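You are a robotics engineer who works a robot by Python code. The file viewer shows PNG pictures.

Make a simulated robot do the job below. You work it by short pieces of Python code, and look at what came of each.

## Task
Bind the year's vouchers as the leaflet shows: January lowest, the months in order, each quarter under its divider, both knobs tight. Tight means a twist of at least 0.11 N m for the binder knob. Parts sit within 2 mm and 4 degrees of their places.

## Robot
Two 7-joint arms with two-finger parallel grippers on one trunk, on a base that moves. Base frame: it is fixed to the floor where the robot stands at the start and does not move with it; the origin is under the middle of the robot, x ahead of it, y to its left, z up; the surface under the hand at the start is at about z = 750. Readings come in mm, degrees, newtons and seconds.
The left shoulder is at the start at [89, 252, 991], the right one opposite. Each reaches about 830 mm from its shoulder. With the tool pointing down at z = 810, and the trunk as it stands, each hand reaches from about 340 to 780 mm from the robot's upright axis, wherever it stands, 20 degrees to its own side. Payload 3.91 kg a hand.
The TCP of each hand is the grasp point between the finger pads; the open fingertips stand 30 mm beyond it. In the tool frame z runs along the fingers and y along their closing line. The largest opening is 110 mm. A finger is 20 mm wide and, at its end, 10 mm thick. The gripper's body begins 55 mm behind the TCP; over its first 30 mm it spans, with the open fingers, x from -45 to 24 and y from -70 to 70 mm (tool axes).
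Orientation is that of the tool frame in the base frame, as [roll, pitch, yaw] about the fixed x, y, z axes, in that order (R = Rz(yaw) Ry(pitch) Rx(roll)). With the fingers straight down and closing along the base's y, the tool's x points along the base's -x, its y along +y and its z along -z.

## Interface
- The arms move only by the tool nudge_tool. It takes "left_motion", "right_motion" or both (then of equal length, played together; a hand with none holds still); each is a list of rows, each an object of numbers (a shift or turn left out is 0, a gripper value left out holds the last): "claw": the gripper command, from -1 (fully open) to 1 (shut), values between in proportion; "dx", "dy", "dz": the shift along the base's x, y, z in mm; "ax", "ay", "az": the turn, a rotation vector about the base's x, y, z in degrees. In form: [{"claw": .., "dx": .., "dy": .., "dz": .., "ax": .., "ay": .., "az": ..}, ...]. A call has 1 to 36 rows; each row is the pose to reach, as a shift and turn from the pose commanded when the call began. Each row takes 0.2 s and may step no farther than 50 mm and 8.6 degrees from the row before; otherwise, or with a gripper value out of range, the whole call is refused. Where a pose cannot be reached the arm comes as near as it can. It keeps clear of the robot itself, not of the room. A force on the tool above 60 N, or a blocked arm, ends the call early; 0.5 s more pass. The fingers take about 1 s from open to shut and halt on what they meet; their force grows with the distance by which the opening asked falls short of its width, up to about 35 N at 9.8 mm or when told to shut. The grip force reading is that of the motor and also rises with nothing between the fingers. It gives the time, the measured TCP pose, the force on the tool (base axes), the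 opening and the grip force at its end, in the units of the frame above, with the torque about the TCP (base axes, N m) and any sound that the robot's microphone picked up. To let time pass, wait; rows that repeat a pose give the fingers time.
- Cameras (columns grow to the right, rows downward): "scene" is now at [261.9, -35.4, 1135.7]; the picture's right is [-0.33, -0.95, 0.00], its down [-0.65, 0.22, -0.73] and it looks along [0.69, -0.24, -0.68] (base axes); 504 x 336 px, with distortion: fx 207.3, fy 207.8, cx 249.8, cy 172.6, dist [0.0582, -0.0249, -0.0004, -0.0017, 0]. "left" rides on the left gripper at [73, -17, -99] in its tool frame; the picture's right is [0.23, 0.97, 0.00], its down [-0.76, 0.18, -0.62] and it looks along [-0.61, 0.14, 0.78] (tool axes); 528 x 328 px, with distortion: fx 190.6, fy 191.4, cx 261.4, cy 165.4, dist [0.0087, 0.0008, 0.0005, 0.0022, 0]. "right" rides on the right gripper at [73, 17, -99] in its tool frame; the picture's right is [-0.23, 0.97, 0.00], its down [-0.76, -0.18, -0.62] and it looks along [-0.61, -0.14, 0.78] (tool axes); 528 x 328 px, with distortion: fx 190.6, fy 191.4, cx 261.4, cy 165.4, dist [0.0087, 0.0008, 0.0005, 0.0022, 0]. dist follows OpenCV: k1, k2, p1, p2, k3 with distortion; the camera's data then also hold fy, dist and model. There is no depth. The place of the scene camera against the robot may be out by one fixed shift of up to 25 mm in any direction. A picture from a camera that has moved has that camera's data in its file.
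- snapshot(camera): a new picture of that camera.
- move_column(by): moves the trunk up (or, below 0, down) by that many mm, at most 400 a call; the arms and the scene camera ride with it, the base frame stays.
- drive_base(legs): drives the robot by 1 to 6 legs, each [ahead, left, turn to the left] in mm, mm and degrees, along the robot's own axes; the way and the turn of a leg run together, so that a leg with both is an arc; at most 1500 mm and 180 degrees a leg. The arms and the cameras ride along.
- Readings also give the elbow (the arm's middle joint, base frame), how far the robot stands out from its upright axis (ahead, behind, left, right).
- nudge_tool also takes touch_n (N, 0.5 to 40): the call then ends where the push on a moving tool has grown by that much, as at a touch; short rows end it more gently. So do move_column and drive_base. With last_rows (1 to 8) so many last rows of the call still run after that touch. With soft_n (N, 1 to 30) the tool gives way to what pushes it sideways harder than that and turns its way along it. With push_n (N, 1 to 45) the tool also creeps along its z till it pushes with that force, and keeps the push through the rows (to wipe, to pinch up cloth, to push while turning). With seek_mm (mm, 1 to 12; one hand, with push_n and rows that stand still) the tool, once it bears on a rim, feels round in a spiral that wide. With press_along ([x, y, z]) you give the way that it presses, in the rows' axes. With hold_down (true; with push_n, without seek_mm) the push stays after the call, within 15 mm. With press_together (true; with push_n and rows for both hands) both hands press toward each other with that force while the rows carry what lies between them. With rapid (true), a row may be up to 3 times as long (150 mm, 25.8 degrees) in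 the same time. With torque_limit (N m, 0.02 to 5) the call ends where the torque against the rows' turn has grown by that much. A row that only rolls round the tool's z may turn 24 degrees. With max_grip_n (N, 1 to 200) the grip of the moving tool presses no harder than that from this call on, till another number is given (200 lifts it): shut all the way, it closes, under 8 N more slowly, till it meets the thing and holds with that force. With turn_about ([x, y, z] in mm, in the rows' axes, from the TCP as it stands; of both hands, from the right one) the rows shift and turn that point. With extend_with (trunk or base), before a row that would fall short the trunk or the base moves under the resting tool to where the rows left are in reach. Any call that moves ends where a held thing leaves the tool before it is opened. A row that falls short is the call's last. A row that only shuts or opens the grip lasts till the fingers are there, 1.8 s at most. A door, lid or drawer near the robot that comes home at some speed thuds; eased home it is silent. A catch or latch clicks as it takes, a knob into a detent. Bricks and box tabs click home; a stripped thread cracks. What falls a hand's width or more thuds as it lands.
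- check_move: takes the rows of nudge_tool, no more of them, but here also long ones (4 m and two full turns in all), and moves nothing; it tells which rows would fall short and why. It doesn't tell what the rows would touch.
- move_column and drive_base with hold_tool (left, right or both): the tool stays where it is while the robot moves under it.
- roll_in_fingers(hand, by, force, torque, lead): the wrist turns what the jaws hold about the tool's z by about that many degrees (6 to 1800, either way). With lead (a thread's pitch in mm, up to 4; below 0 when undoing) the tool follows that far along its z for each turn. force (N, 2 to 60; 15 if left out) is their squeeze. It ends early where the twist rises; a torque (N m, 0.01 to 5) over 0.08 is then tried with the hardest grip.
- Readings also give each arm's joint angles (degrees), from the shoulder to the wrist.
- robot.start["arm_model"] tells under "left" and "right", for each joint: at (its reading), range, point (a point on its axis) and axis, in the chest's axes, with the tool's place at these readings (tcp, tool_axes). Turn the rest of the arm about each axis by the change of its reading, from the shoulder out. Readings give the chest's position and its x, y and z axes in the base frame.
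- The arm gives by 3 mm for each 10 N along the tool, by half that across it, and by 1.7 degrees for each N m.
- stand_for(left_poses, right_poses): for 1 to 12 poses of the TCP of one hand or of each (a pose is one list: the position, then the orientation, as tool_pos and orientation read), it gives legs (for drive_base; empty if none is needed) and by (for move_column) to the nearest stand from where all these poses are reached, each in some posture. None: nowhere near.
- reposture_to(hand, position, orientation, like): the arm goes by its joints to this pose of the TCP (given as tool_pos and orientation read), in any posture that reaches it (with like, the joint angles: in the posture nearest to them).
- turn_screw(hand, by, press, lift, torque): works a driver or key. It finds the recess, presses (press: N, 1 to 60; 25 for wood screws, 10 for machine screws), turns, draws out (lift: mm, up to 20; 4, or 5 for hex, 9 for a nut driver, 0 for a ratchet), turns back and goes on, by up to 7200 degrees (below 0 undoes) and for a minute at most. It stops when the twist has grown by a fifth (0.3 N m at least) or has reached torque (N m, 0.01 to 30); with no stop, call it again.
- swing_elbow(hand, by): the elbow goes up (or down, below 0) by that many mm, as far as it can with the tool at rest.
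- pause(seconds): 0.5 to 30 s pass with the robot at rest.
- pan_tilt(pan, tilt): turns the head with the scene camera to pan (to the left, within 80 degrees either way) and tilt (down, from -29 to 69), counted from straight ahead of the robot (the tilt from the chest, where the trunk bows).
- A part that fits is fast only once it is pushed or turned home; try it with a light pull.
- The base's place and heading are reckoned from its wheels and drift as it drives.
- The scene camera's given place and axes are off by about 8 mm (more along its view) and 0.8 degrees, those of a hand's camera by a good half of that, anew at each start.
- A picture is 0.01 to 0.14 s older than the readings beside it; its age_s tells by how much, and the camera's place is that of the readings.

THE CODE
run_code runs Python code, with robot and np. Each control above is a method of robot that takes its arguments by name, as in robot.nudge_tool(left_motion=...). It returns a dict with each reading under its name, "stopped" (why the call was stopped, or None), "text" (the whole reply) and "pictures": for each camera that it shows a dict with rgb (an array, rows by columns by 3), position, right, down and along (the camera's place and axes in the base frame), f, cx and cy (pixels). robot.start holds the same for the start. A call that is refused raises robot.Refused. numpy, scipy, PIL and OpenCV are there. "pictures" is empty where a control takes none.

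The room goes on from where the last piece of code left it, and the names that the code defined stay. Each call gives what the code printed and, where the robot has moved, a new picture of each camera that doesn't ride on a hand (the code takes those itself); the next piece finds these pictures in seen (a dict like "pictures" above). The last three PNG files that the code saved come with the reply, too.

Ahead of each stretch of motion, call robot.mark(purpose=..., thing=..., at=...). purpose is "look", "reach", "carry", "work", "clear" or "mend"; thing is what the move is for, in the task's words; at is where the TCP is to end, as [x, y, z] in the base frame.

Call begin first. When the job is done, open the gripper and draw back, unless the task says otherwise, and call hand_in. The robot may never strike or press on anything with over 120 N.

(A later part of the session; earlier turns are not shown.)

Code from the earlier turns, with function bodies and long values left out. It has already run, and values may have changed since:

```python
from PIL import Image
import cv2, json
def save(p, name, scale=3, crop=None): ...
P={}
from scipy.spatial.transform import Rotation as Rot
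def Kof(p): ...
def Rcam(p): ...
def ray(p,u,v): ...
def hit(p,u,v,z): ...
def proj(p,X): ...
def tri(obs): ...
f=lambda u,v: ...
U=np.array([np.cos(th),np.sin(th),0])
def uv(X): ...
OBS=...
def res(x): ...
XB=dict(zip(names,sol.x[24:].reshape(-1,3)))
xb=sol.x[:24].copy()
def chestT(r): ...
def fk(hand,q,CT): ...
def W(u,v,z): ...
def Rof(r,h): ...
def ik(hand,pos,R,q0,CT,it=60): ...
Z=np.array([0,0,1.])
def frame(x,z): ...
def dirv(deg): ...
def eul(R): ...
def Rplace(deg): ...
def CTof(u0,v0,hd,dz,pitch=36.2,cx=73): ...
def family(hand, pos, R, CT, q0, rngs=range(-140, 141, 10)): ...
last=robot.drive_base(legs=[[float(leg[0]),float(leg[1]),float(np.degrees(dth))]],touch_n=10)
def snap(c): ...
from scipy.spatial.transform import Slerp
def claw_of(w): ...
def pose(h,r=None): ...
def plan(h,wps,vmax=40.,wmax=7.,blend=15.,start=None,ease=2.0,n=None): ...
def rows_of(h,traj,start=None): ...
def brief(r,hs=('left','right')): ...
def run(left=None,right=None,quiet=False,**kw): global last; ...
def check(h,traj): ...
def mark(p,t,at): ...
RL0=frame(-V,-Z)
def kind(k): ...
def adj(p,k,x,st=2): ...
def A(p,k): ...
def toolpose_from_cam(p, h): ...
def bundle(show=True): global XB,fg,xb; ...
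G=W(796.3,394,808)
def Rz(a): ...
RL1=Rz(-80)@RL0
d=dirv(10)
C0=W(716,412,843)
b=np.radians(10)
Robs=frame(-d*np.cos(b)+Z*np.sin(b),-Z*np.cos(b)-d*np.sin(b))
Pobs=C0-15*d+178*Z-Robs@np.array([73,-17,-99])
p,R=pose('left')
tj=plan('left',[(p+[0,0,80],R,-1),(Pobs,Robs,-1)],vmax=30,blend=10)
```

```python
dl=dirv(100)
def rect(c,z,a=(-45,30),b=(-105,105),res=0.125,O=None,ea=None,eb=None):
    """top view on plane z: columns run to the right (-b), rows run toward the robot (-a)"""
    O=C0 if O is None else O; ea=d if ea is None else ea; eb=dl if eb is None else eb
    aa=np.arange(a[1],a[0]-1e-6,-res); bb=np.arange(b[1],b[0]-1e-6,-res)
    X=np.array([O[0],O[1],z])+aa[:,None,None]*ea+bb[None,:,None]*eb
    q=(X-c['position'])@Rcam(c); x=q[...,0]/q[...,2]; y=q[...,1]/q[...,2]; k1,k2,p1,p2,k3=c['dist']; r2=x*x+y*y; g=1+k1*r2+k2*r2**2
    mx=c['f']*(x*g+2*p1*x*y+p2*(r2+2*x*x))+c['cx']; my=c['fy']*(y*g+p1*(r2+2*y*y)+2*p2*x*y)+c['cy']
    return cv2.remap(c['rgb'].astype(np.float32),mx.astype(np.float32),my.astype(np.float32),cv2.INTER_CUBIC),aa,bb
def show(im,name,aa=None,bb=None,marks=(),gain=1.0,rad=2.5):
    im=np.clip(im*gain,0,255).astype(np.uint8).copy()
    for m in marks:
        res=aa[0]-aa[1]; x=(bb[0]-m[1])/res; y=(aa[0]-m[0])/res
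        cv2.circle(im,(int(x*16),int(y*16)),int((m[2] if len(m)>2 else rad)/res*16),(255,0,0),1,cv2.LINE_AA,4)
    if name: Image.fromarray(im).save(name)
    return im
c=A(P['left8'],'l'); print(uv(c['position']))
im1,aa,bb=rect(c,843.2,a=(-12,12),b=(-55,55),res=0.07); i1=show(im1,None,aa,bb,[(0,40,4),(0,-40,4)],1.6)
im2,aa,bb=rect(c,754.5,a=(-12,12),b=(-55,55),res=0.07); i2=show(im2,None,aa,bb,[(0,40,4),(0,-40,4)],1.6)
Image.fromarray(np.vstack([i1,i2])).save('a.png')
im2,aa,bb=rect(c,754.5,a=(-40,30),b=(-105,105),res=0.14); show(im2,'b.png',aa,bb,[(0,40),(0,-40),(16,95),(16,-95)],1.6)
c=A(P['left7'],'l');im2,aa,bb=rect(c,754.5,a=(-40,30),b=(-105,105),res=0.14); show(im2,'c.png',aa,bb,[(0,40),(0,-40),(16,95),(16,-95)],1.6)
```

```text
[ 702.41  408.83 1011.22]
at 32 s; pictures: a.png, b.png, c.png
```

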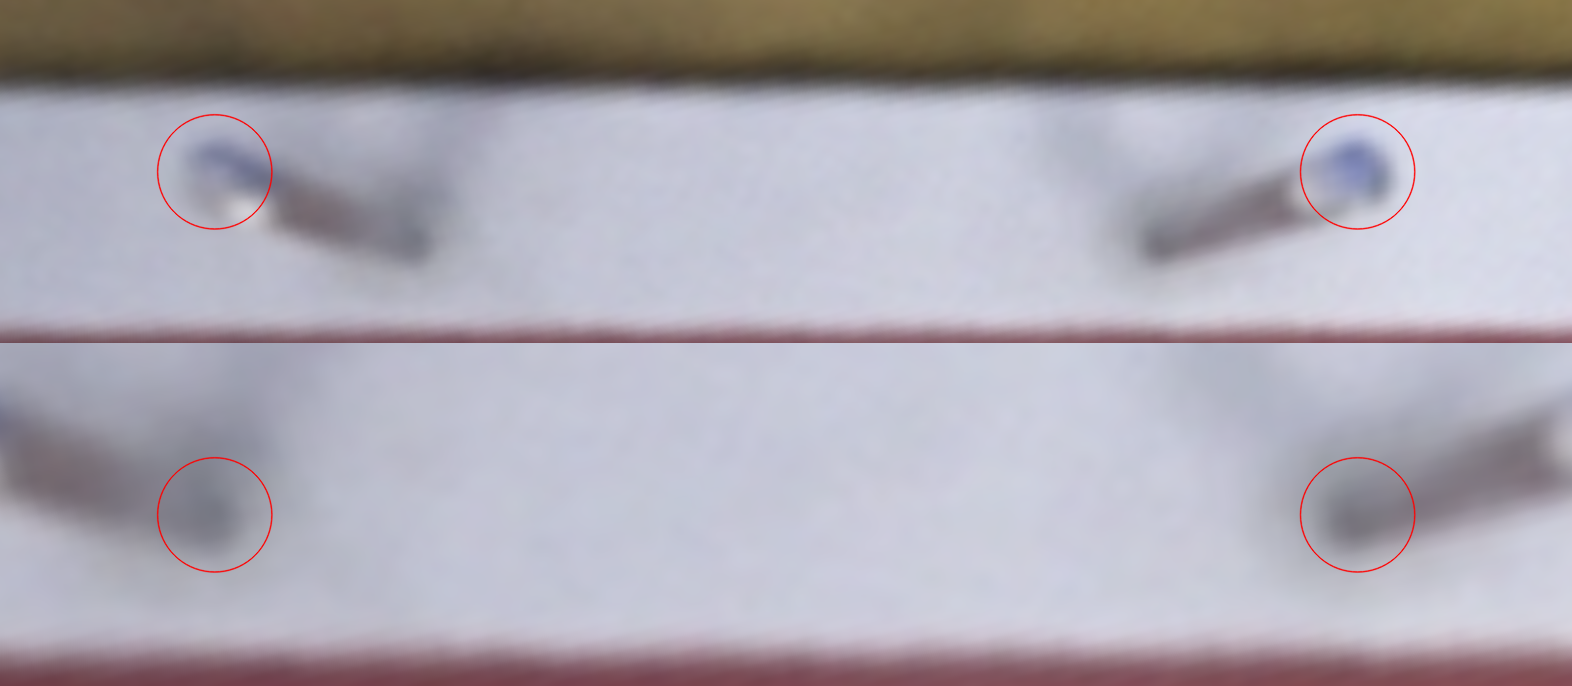

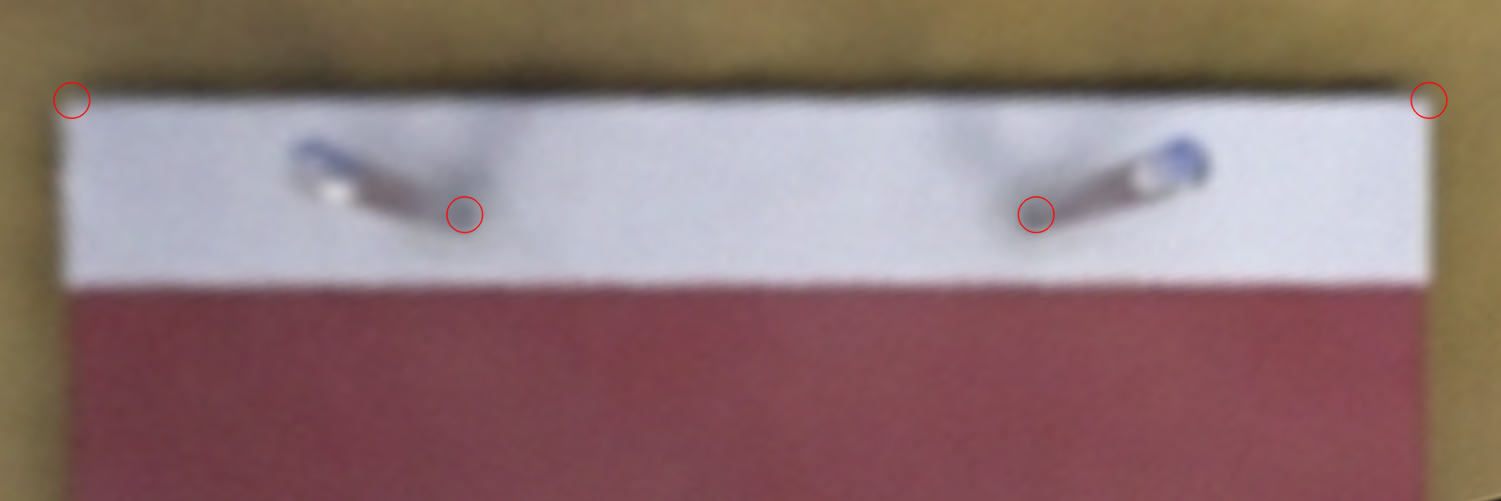

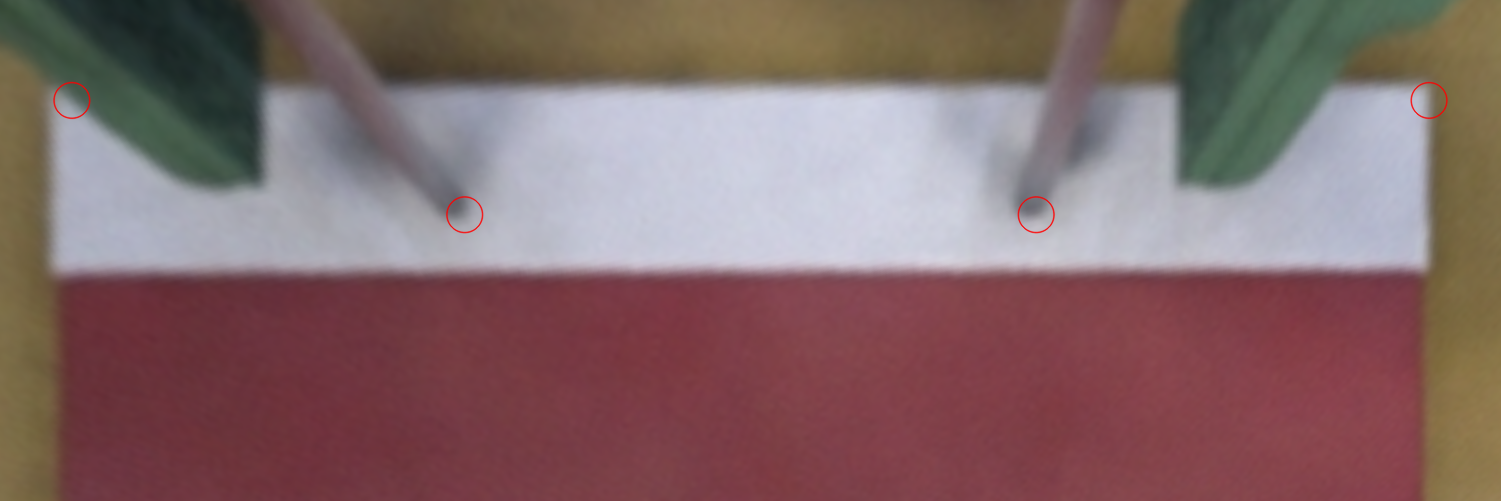

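```python
RY=-3.05; rf=dirv(RY); rl=dirv(90+RY)
RP=frame(-rl,-Z)
colR=W(627.2,-57.5,0); colL=W(640.0,141.0,0); PITCH=41.8
SLOT={}
for i,n in enumerate(['Q1','FEB','AUG','MAR','OCT','JAN','MAY','JUL']): SLOT[n]=colR+(i-1)*PITCH*rf
for i,n in enumerate(['Q2','Q3','Q4','SEP','APR','JUN','NOV','DEC','COVER']): SLOT[n]=colL+(i-1)*PITCH*rf
print({n:uv(x)[:2].round(1).tolist() for n,x in SLOT.items()})
CT=chestT(last)
tgt=SLOT['JAN']+1000*Z
F=family('right',tgt,RP,CT,[80,47,-70,80,70,-81,-50])
for a in F[::3]: print(a[0].round(),a[1].round())
q=min(F,key=lambda a:abs(a[0][2]+85))[0]; print(q)
q0=np.array(last['right_joint angles'])
for s_ in np.linspace(0,1,6):
    p,R,pts,_=fk('right',q0+(q-q0)*s_,CT); print(uv(p+30*R[:,2]).round(),uv(pts[5]).round(),uv(pts[3]).round())
```

```text
{'Q1': [585.5, -55.3], 'FEB': [627.2, -57.5], 'AUG': [668.9, -59.7], 'MAR': [710.7, -61.9], 'OCT': [752.4, -64.2], 'JAN': [794.2, -66.4], 'MAY': [835.9, -68.6], 'JUL': [877.6, -70.8], 'Q2': [598.3, 143.2], 'Q3': [640.0, 141.0], 'Q4': [681.7, 138.8], 'SEP': [723.5, 136.6], 'APR': [765.2, 134.3], 'JUN': [807.0, 132.1], 'NOV': [848.7, 129.9], 'DEC': [890.4, 127.7], 'COVER': [932.2, 125.4]}
[  63.   55.  -30.   96.   67. -111.  -56.] [ 532. -193. 1089.]
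[ 79.  64. -56.  96.  79. -99. -52.] [ 528. -217. 1146.]
[ 99.  67. -83.  96.  87. -90. -51.] [ 529. -224. 1192.]
[ 120.   66. -110.   96.   94.  -81.  -51.] [ 531. -222. 1236.]
[ 139.   61. -136.   96.  103.  -70.  -52.] [ 537. -208. 1286.]
[ 99.31  67.1  -82.75  95.87  86.73 -89.85 -50.62]
[ 661.  125. 1036.] [ 661.  125. 1256.] [ 584. -173. 1244.]
[ 635.  257. 1108.] [ 697.   99. 1248.] [ 575. -184. 1231.]
[ 763.  283. 1226.] [ 730.   66. 1236.] [ 565. -195. 1219.]
[ 931.  161. 1211.] [ 757.   26. 1222.] [ 554. -205. 1209.]
[ 946.    6. 1066.] [ 779.  -18. 1207.] [ 542. -215. 1200.]
[794. -66. 970.] [ 794.  -66. 1190.] [ 529. -224. 1192.]
at 32 s; pictures: none, as the robot has not moved
```

```python
c=A(P['scene3'],'s'); print('wall',uv(hit(c,*f(700,596),750)),uv(hit(c,*f(1400,592),750)))
tgt=W(700,-45,1030)
F=family('right',tgt,RP,CT,[80,47,-70,100,70,-81,-40]); q=min(F,key=lambda a:abs(a[0][2]+85))[0]; print(q)
for s_ in np.linspace(0,1,9):
    p,R,pts,_=fk('right',q0+(q-q0)*s_,CT); print(uv(p+30*R[:,2]).round(),uv(pts[5]).round(),uv(pts[3]).round())
mark('reach','January vouchers',SLOT['JAN']+840*Z)
last=robot.reposture_to(hand='right',position=[float(x) for x in tgt],orientation=eul(RP),like=[float(x) for x in q]); brief(last)
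P['right9']=snap('right'); save(P['right9'],'b.png')
tj=plan('right',[(SLOT['JAN']+960*Z,RP,claw_of(24)),(SLOT['JAN']+925*Z,RP,claw_of(24))],vmax=35); print(check('right',tj))
run(right=tj)
P['right10']=snap('right'); save(P['right10'],'a.png')
```

```text
wall [1004.04  370.85  750.  ] [1005.89 -528.13  750.  ]
[108.17  78.08 -89.   119.08  90.82 -91.23 -38.17]
[ 661.  125. 1036.] [ 661.  125. 1256.] [ 584. -173. 1244.]
[ 613.  208. 1066.] [ 671.  106. 1252.] [ 573. -186. 1238.]
[ 618.  270. 1143.] [ 679.   86. 1248.] [ 561. -198. 1233.]
[ 685.  285. 1220.] [ 686.   66. 1244.] [ 548. -210. 1229.]
[ 784.  244. 1248.] [ 692.   45. 1239.] [ 534. -221. 1224.]
[ 863.  163. 1209.] [ 696.   23. 1234.] [ 520. -231. 1221.]
[ 877.   73. 1123.] [ 699.    1. 1230.] [ 506. -240. 1217.]
[ 814.    0. 1038.] [ 700.  -22. 1225.] [ 491. -249. 1215.]
[ 700.  -45. 1000.] [ 700.  -45. 1220.] [ 475. -256. 1213.]
t 37.5 stopped: None []
  left [751.49 436.3  911.4 ] [179.8, -9.6, 169.4] F [0.9, -0.4, 0.3] M [0.0, -0.02, 0.03] w 108.8 0.2 q [104.6, 16.4, -105.6, 76.6, -80.4, 78.1, -119.4] elb [ 579.  657. 1188.]
  right [ 700.02  -45.07 1029.1 ] [-179.8, -0.1, -113.5] F [-0.3, -1.0, -0.9] M [0.0, 0.02, 0.04] w 110.0 0.1 q [114.8, 78.0, -96.5, 119.1, 91.2, -89.6, -38.3] elb [ 474. -256. 1220.]
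every row is in reach
t 39.4 stopped: None []
  right [793.99 -65.15 925.9 ] [179.7, -0.1, -113.9] F [-0.2, 0.3, -0.3] M [0.01, -0.01, 0.01] w 24.3 0.1 q [102.0, 65.2, -98.7, 93.2, 86.9, -76.5, -50.5] elb [ 535. -217. 1188.]
at 39 s; pictures: scene, b.png, a.png
```

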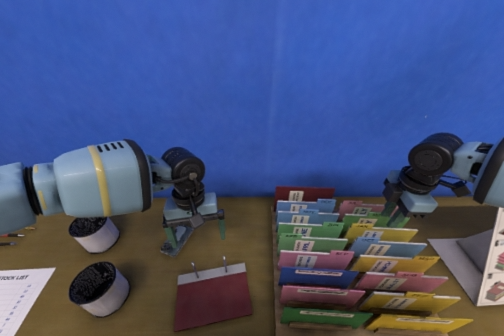

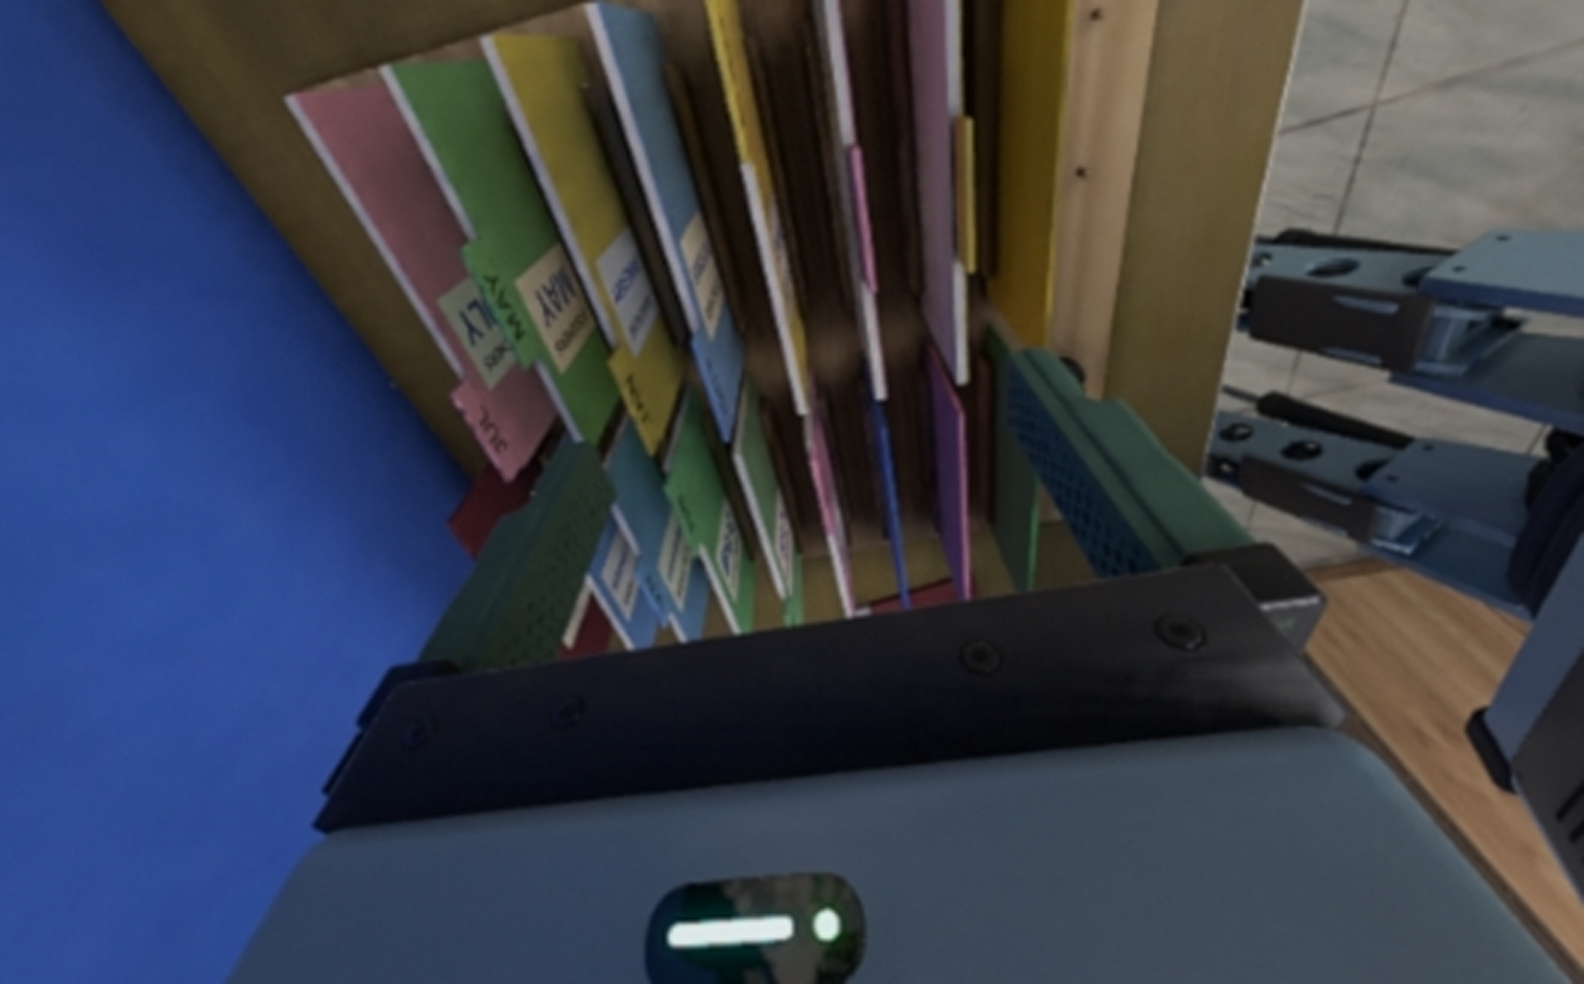

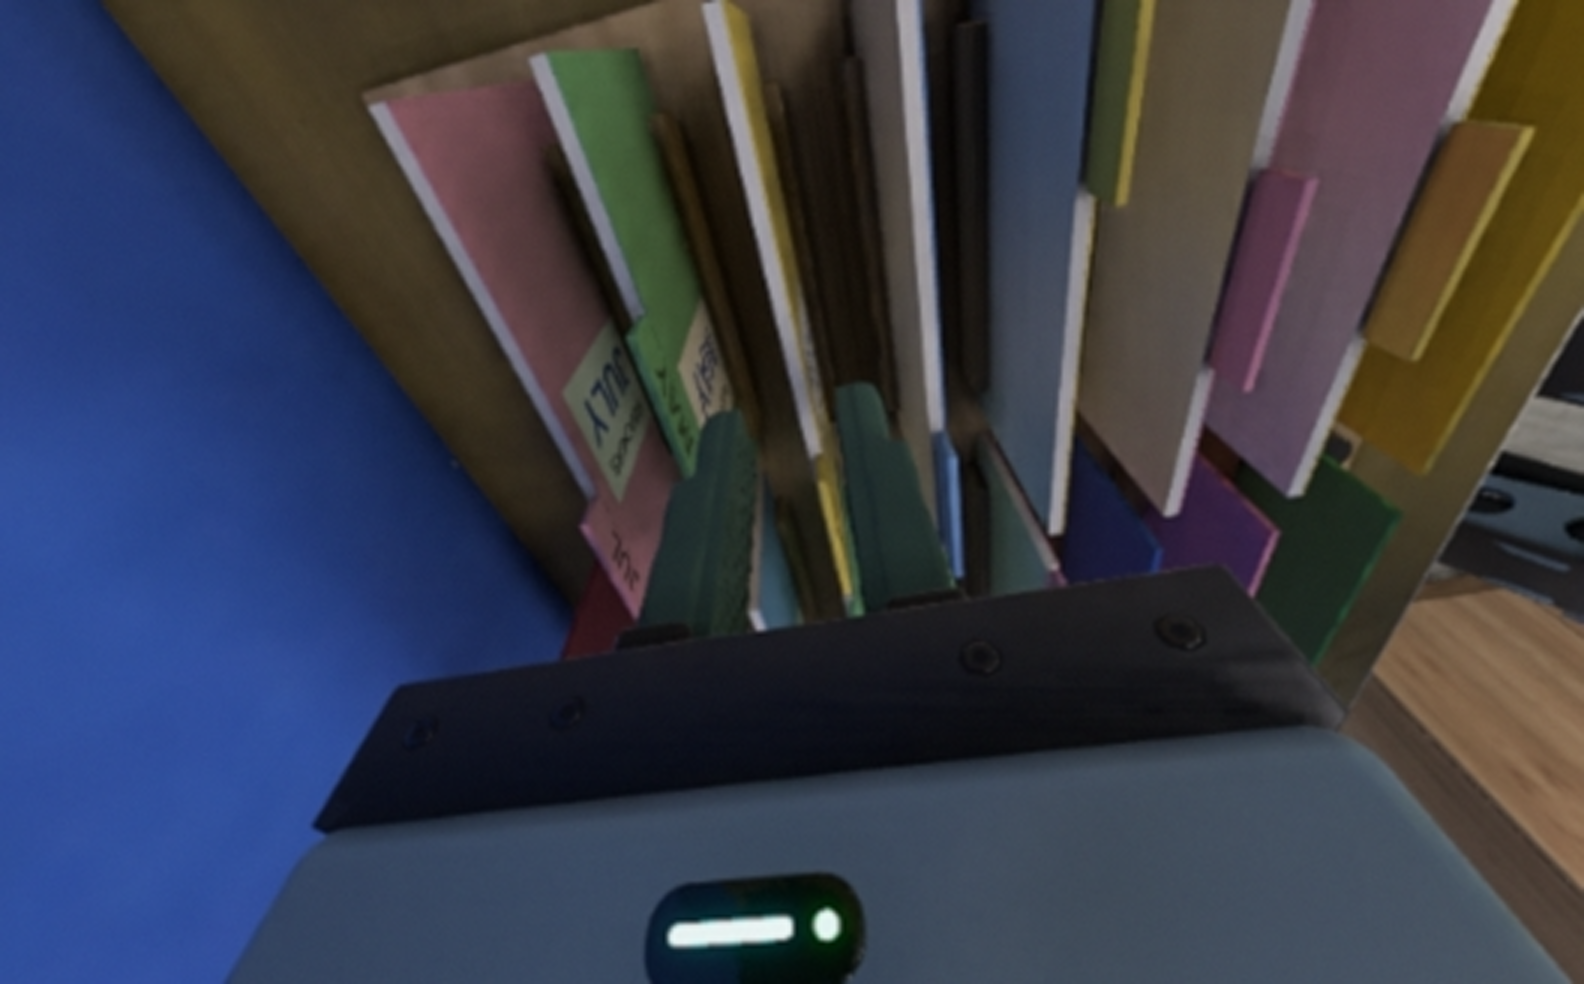

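```python
for n,v in dict(JULTR=(289,99),MAYTR=(385,70),JANTR=(486,38),OCTTR=(590,6),FEBTL=(962,383),AUGTL=(881,399),pin1=(1081,173),pin2=(1095,15)).items(): OBS[n]['right9']=v
for n,v in dict(JULTR=(375,105),MAYTR=(539,57),JANTR=(712,5),AUGTL=(1172,515),FEBTL=(1294,495),Q1TL=(1425,472),Q2TR=(1398,512),Q3TR=(1276,533),Q4TR=(1161,548)).items(): OBS[n]['right10']=v
OBS['MARTL']=dict(right9=(803,414),right10=(1056,533),right3=(635,364))
OBS['JANtab']=dict(right9=(651,457),right10=(848,597))
OBS['FEBtab1']=dict(right9=(968,118),right10=(1528,127),right3=(337,215))
OBS['FEBtab2']=dict(right9=(970,272),right10=(1416,360),right3=(462,211))
xb_old=xb.copy(); bundle()
for n in XB: print(n,uv(XB[n]).round(1),end='; ')
c=A(P['right10'],'r'); im,aa,bb=rect(c,861.5,a=(-130,100),b=(-105,105),res=0.2,O=SLOT['JAN'],ea=rf,eb=rl)
show(im,'a.png',aa,bb,[(k*PITCH,b_) for k in range(-3,3) for b_ in (-90,-45,0,45,90)],1.3)
```

```text
[-2.7  -3.99  3.46 10.9  -2.04  7.9  -1.22 -1.46 10.34 -8.55  1.81 -4.59 -3.15 -0.7  -3.16 12.96  3.7  -0.2  10.85 -1.05 -9.02 -6.62 -7.62  4.63 -2.03 -0.35
  0.36] [-0.12 -0.04 -0.09] 0.8929464486023931 [ 0.02 -1.08  0.11 -0.15 -0.1   0.61 -0.23  0.86 -0.2  -0.26 -0.35 -0.53  0.03  0.08 -0.36  0.13]
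left 0.81; left1 0.6; left3 0.45; left4 0.22; right 1.16; right1 0.54; right10 0.29; right3 0.55; right9 0.63; sL 0.44; sR 0.37; scene 0.4; scene1 0.39; scene2 0.33; scene3 0.37; 
rackFL [521.4 247.1 756.2]; rackFR [ 498.6 -148.9  753.4]; knobL [545.6 154.8 772.7]; knobR [546.7 103.1 773.2]; pin1 [535.8 -21.7 757.2]; pin2 [531.8 -91.2 757.1]; bFL [700.2 409.9 754.5]; bFR [701.2 281.4 751. ]; bBR [886.6 280.2 755. ]; bBL [892.  410.4 752.8]; tip1 [756.3 394.2 842.5]; tip2 [836.3 394.1 842. ]; foot1 [756.  393.9 754.1]; foot2 [836.  393.6 752.8]; Q1TL [590.6  35.4 860.8]; Q1TR [ 579.1 -143.8  860.7]; Q2TL [602.1 233.9 860.3]; Q2TR [591.8  54.2 860.2]; Q3TL [644.3 231.8 860.2]; Q3TR [633.7  51.8 861.1]; Q4TL [686.4 229.2 859.6]; Q4TR [675.   49.1 860.2]; covTL [935.3 219.2 883.4]; covTR [922.6  30.5 883.8]; FEBTR [ 619.4 -145.3  861.5]; FEBTL [631.3  33.9 860.5]; AUGTR [ 661.1 -147.6  861.5]; AUGTL [672.8  31.6 860.3]; OCTTR [ 745.9 -151.7  861.7]; JANTR [ 787.5 -154.7  860.3]; MAYTR [ 829.  -157.4  860.8]; JULTR [ 871.7 -160.2  860.3]; SEPTL [725.9 226.3 861.1]; JUNTL [808.3 221.  861.2]; NOVTL [850.2 219.2 861.3]; DECTL [892.2 216.4 860.7]; Q1BL [588.2  35.7 759.1]; Q2BL [600.1 233.7 757. ]; Q2BR [589.1  54.9 758.3]; MARTL [714.8  29.6 859.7]; JANtab [797.3  22.7 877.2]; FEBtab1 [623.  -83.2 878.3]; FEBtab2 [626.  -27.6 878.4];
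at 39 s; pictures: a.png
```

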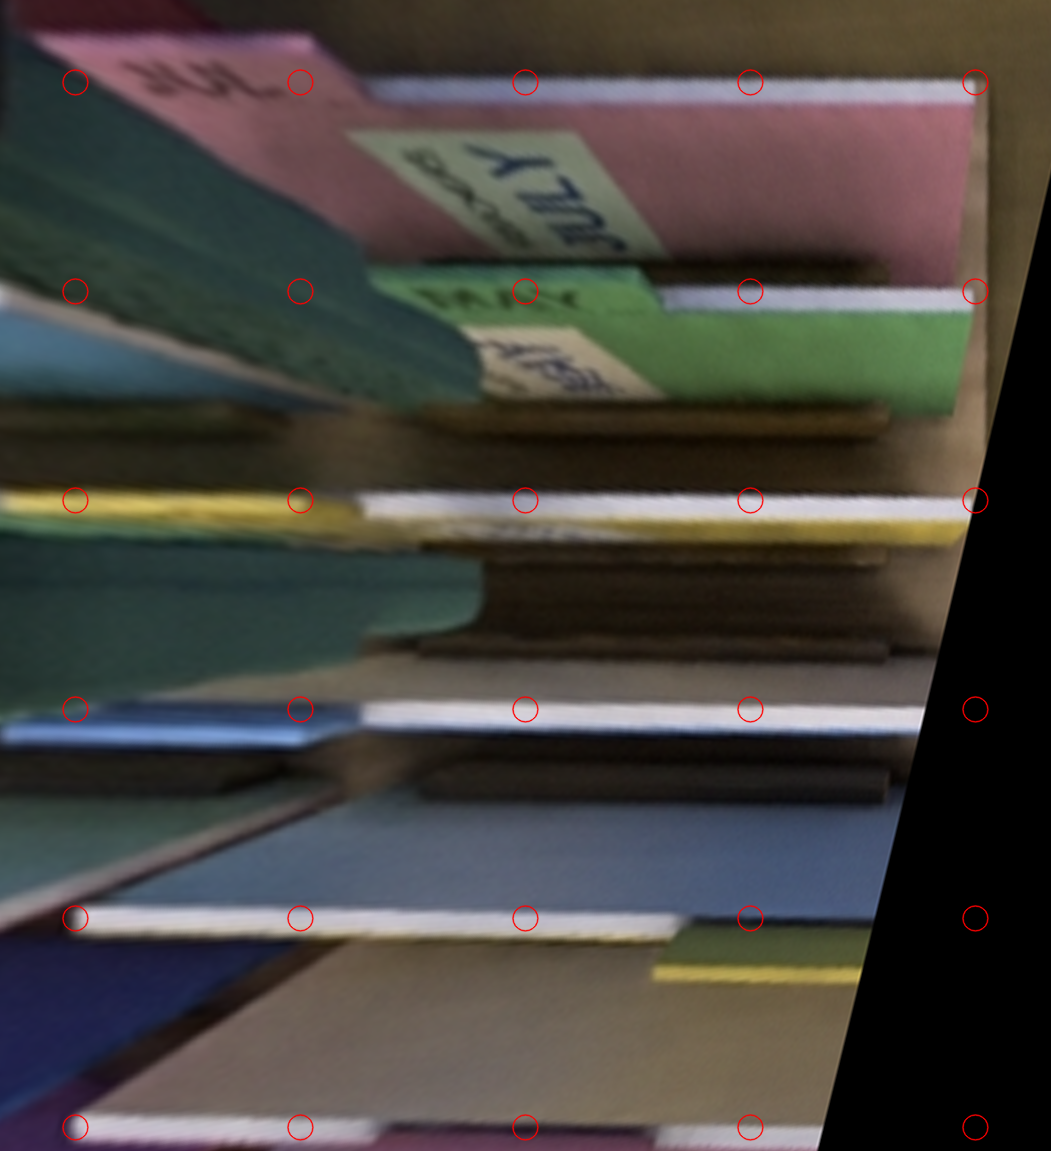

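```python
RY=-3.25; rf=dirv(RY); rl=dirv(90+RY); RP=frame(-rl,-Z); PITCH=41.85
colR=W(625.8,-56.3,0); colL=W(639.0,141.6,0)
for i,n in enumerate(['Q1','FEB','AUG','MAR','OCT','JAN','MAY','JUL']): SLOT[n]=colR+(i-1)*PITCH*rf
for i,n in enumerate(['Q2','Q3','Q4','SEP','APR','JUN','NOV','DEC','COVER']): SLOT[n]=colL+(i-1)*PITCH*rf
ZG=835.; inrack=set(SLOT)
mark('reach','January vouchers',SLOT['JAN']+ZG*Z)
run(right=plan('right',[(SLOT['JAN']+ZG*Z,RP,claw_of(22))],vmax=28))
P['right11']=snap('right')
p,R=pose('right'); run(right=[(p,R,1.0)])
P['right12']=snap('right'); save(P['right12'],'a.png')
def boxpts(x,y,z,step=10):
    g=[np.linspace(a,b,max(2,int(np.ceil((b-a)/step))+1)) for a,b in (x,y,z)]
    G=np.array(np.meshgrid(*g,indexing='ij')).reshape(3,-1).T
    on=np.zeros(len(G),bool)
    for i,(a,b) in enumerate((x,y,z)): on|=(np.abs(G[:,i]-a)<1e-6)|(np.abs(G[:,i]-b)<1e-6)
    return G[on]
HAND=np.vstack([boxpts((-45,30),(-60,60),(-125,-55)),boxpts((55,105),(-10,45),(-135,-80)),boxpts((-55,55),(-55,55),(-245,-125),15),boxpts((-10,10),(-20,20),(-55,0)),boxpts((-10,10),(-13,13),(0,30))])
CARD=boxpts((-90,90),(-2.5,2.5),(-43,79),8)
def bdist(X,c,Rb,half):
    q=np.abs((X-c)@Rb)-half; return (np.linalg.norm(np.maximum(q,0),axis=1)+np.minimum(q.max(1),0)).min()
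def clearance(traj,card=None,skip=()):
    out={}; p0,R0=pose('right'); prev=(p0,R0); pl,Rl=pose('left'); Rr=np.array([rf,rl,Z]).T
    for i,(p,R,c) in enumerate(traj):
        for s_ in (0.5,1):
            pp=prev[0]+(p-prev[0])*s_; RR=Slerp([0,1],Rot.from_matrix([prev[1],R]))(s_).as_matrix()
            X=(HAND if card is None else np.vstack([HAND,card]))@RR.T+pp
            D={'table':X[:,2].min()-750 if pp[2]<850 and RR[2,2]>-0.5 else 999,'wall':1004-(X@U).max()}
            for n in inrack:
                if n in skip: continue
                top=884 if n=='COVER' else 861 if n[0]=='Q' else 879
                D[n]=bdist(X,SLOT[n]+Z*(756+top)/2,Rr,np.array([3,95 if n=='COVER' else 91,(top-756)/2]))
            D['Lbody']=bdist(X,pl+Rl@[-8,0,-150],Rl,np.array([45,72,95])); D['Lcam']=bdist(X,pl+Rl@[80,-17,-108],Rl,np.array([27,27,30]))
            D['Lfing']=min(bdist(X,pl+Rl@[0,s2*63,-12],Rl,np.array([10,9,43])) for s2 in (1,-1))
            D['posts']=min(bdist(X,np.r_[C0[:2],797]+s2*40*dl,np.eye(3),np.array([2.5,2.5,46])) for s2 in (1,-1))
            for k,v in D.items():
                if v<out.get(k,(1e9,))[0]: out[k]=(round(float(v),1),i)
        prev=(p,R)
    return sorted(out.items(),key=lambda a:a[1][0])[:6]
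RF=frame(-dl,d)      # card flat, face up, holes ahead
def Rmid(s_): return Slerp([0,1],Rot.from_matrix([RP,RF]))(s_).as_matrix()
HZ=67.3
def hover_tcp(h=12,R=None):
    R=RF if R is None else R; return np.r_[C0[:2],843+2.5+h]-HZ*R[:,2]
def carry_wps(n,H):
    s0=SLOT[n]; pick=s0+ZG*Z
    w1=(pick+45*Z,RP,None)
    R2=Rmid(0.22); w2=(s0+895*Z-79*R2[:,2],R2,None)
    R3=Rmid(0.72); w3=(W(np.interp(s0@U,[590,930],[605,680]),285,962),R3,None)
    w4=(H+18*Z-12*d-8*dl,RF,None)
    return [w1,w2,w3,w4,(H,RF,None,0.6)]
tj=plan('right',carry_wps('JAN',hover_tcp()),vmax=42,wmax=7.4,blend=18)
print(len(tj),clearance(tj,CARD,['JAN'])); print(check('right',tj))
```

```text
t 41.1 stopped: None []
  right [792.54 -66.98 835.  ] [-179.8, 0.0, -113.9] F [1.1, -0.7, 0.1] M [-0.01, -0.01, 0.01] w 22.5 0.0 q [91.5, 60.9, -100.0, 86.4, 83.0, -65.5, -51.3] elb [ 548. -202. 1152.]
t 41.9 stopped: None []
  right [792.35 -67.05 835.  ] [-179.9, -0.1, -114.0] F [-0.7, -0.2, 0.1] M [0.05, 0.05, -0.03] w 4.5 35.1 q [91.6, 60.9, -100.0, 86.3, 83.1, -65.6, -51.3] elb [ 548. -202. 1152.]
20 [('OCT', (11.9, 0)), ('MAY', (12.0, 0)), ('posts', (12.1, 19)), ('JUN', (15.5, 5)), ('Lfing', (22.1, 17)), ('APR', (22.5, 8))]
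every row is in reach
at 42 s; pictures: scene, a.png
```

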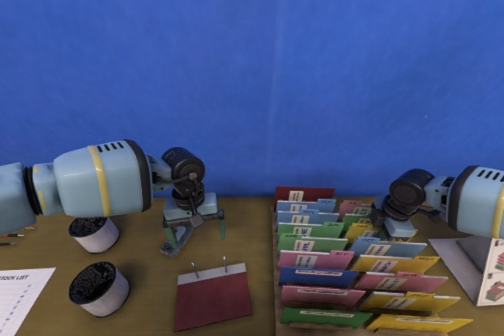

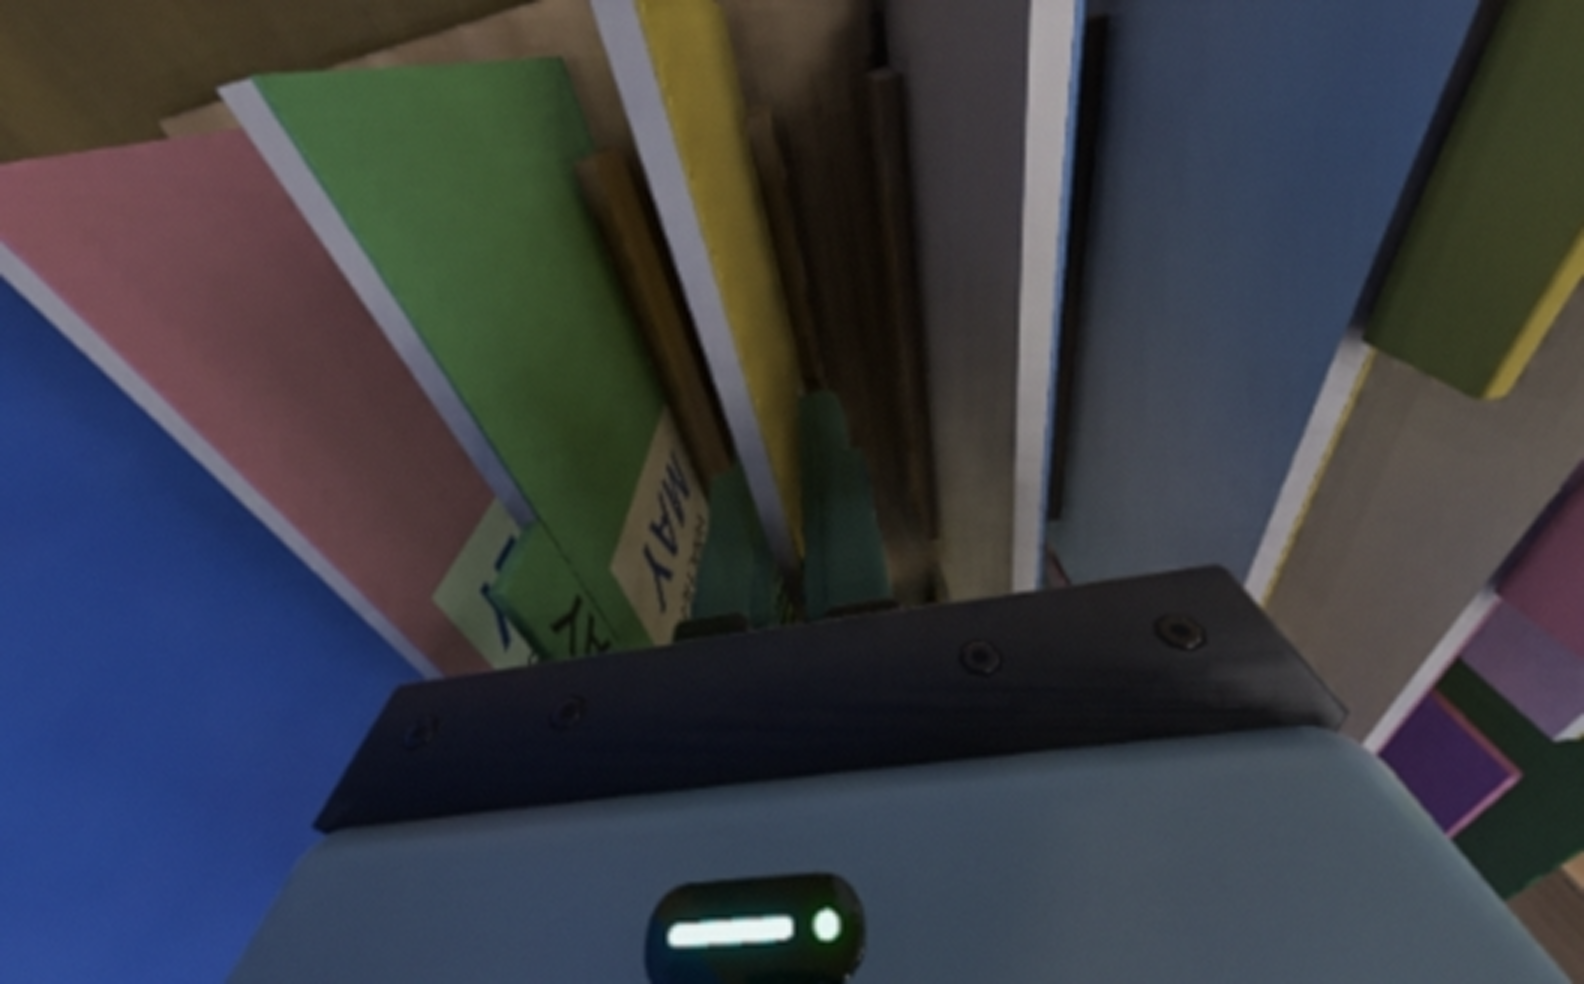

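```python
def carry_wps(n,H):
    s0=SLOT[n]; pick=s0+ZG*Z
    w1=(pick+50*Z,RP,None)
    R2=Rmid(0.22); w2=(s0+908*Z-79*R2[:,2],R2,None)
    R3=Rmid(0.72); w3=(W(np.interp(s0@U,[590,930],[605,680]),290,968),R3,None)
    w4=(H+18*Z-12*d-8*dl,RF,None)
    return [w1,w2,w3,w4,(H,RF,None,0.6)]
H=hover_tcp(); wps=carry_wps('JAN',H)
tj=plan('right',wps[:3],vmax=42,wmax=7.4,blend=18); print(clearance(tj,CARD,['JAN']))
mark('carry','January vouchers',H)
run(right=tj); inrack.discard('JAN')
save(snap('right'),'a.png')
```

```text
[('OCT', (11.9, 0)), ('MAY', (12.0, 0)), ('JUN', (16.6, 4)), ('MAR', (23.4, 0)), ('JUL', (24.4, 0)), ('APR', (32.4, 8))]
t 45.5 stopped: None []
  right [648.2  287.27 967.2 ] [-115.1, 1.8, -105.0] F [-9.2, -6.1, 0.7] M [-0.26, 0.15, -0.56] w 4.0 35.4 q [84.1, 19.1, -107.4, 133.1, -4.2, -115.4, 17.2] elb [ 637.    6. 1075.]
at 45 s; pictures: scene, a.png
```

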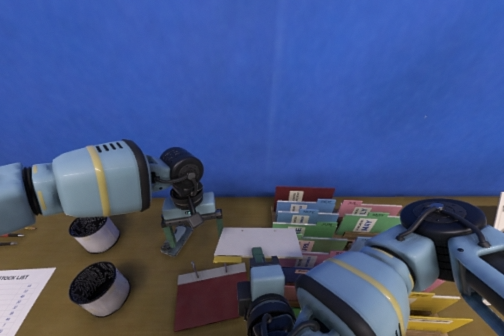

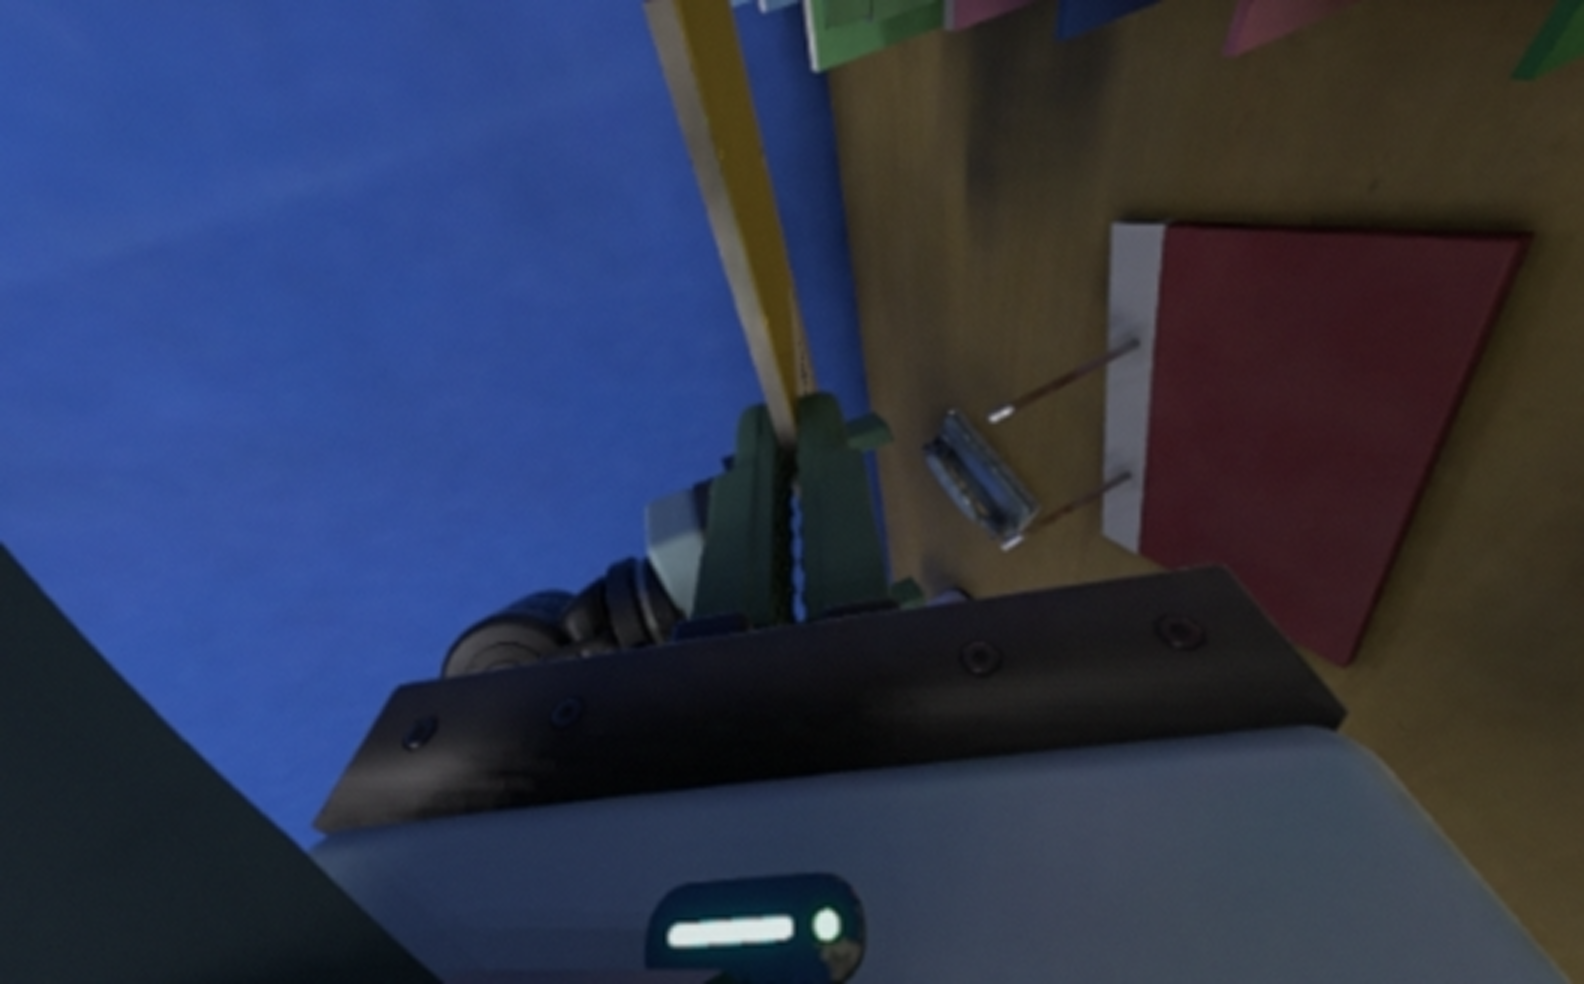

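```python
print(last['text'])
save(snap('left'),'a.png'); save(snap('scene'),'b.png',6,(150,170,400,336))
```

```text
time: 45.5
left_tool_pos: [861.7, 145.8, 909.4]
left_orientation: [179.2, -9.5, 170.4]
left_contact_force: [8.7, 7.3, -2.6]
left_moment: [0.16, 0.02, 0.47]
left_grip_width: 107.5
left_grasp_force: 0.2
left_joint angles: [104.4, 16.6, -105.9, 76.0, -80.6, 78.2, -119.1]
left_elbow: [774.8, 409.5, 1188.1]
right_tool_pos: [707.9, 39.6, 967.2]
right_orientation: [-115.1, 1.8, -105.0]
right_contact_force: [-9.2, -6.1, 0.7]
right_moment: [-0.26, 0.15, -0.56]
right_grip_width: 4.0
right_grasp_force: 35.4
right_joint angles: [84.1, 19.1, -107.4, 133.1, -4.2, -115.4, 17.2]
right_elbow: [598.0, -219.3, 1075.1]
right joints allow a turn about the tool's z of: [220.0, -170.0]
trunk travel left (down, up): [-467.0, 47.0]
robot x, y, heading: [347.0, 184.1, -12.9]
stands out: [595.0, 280.0, 395.0, 407.0]
chest position: [367.3, 175.1, 1218.0]
chest axes: [[0.929, -0.2133, -0.3025], [0.2238, 0.9746, 0.0002], [0.2948, -0.0679, 0.9532]]
head pan, tilt: [-7.9, 42.1]
at 45 s; pictures: a.png, b.png
```

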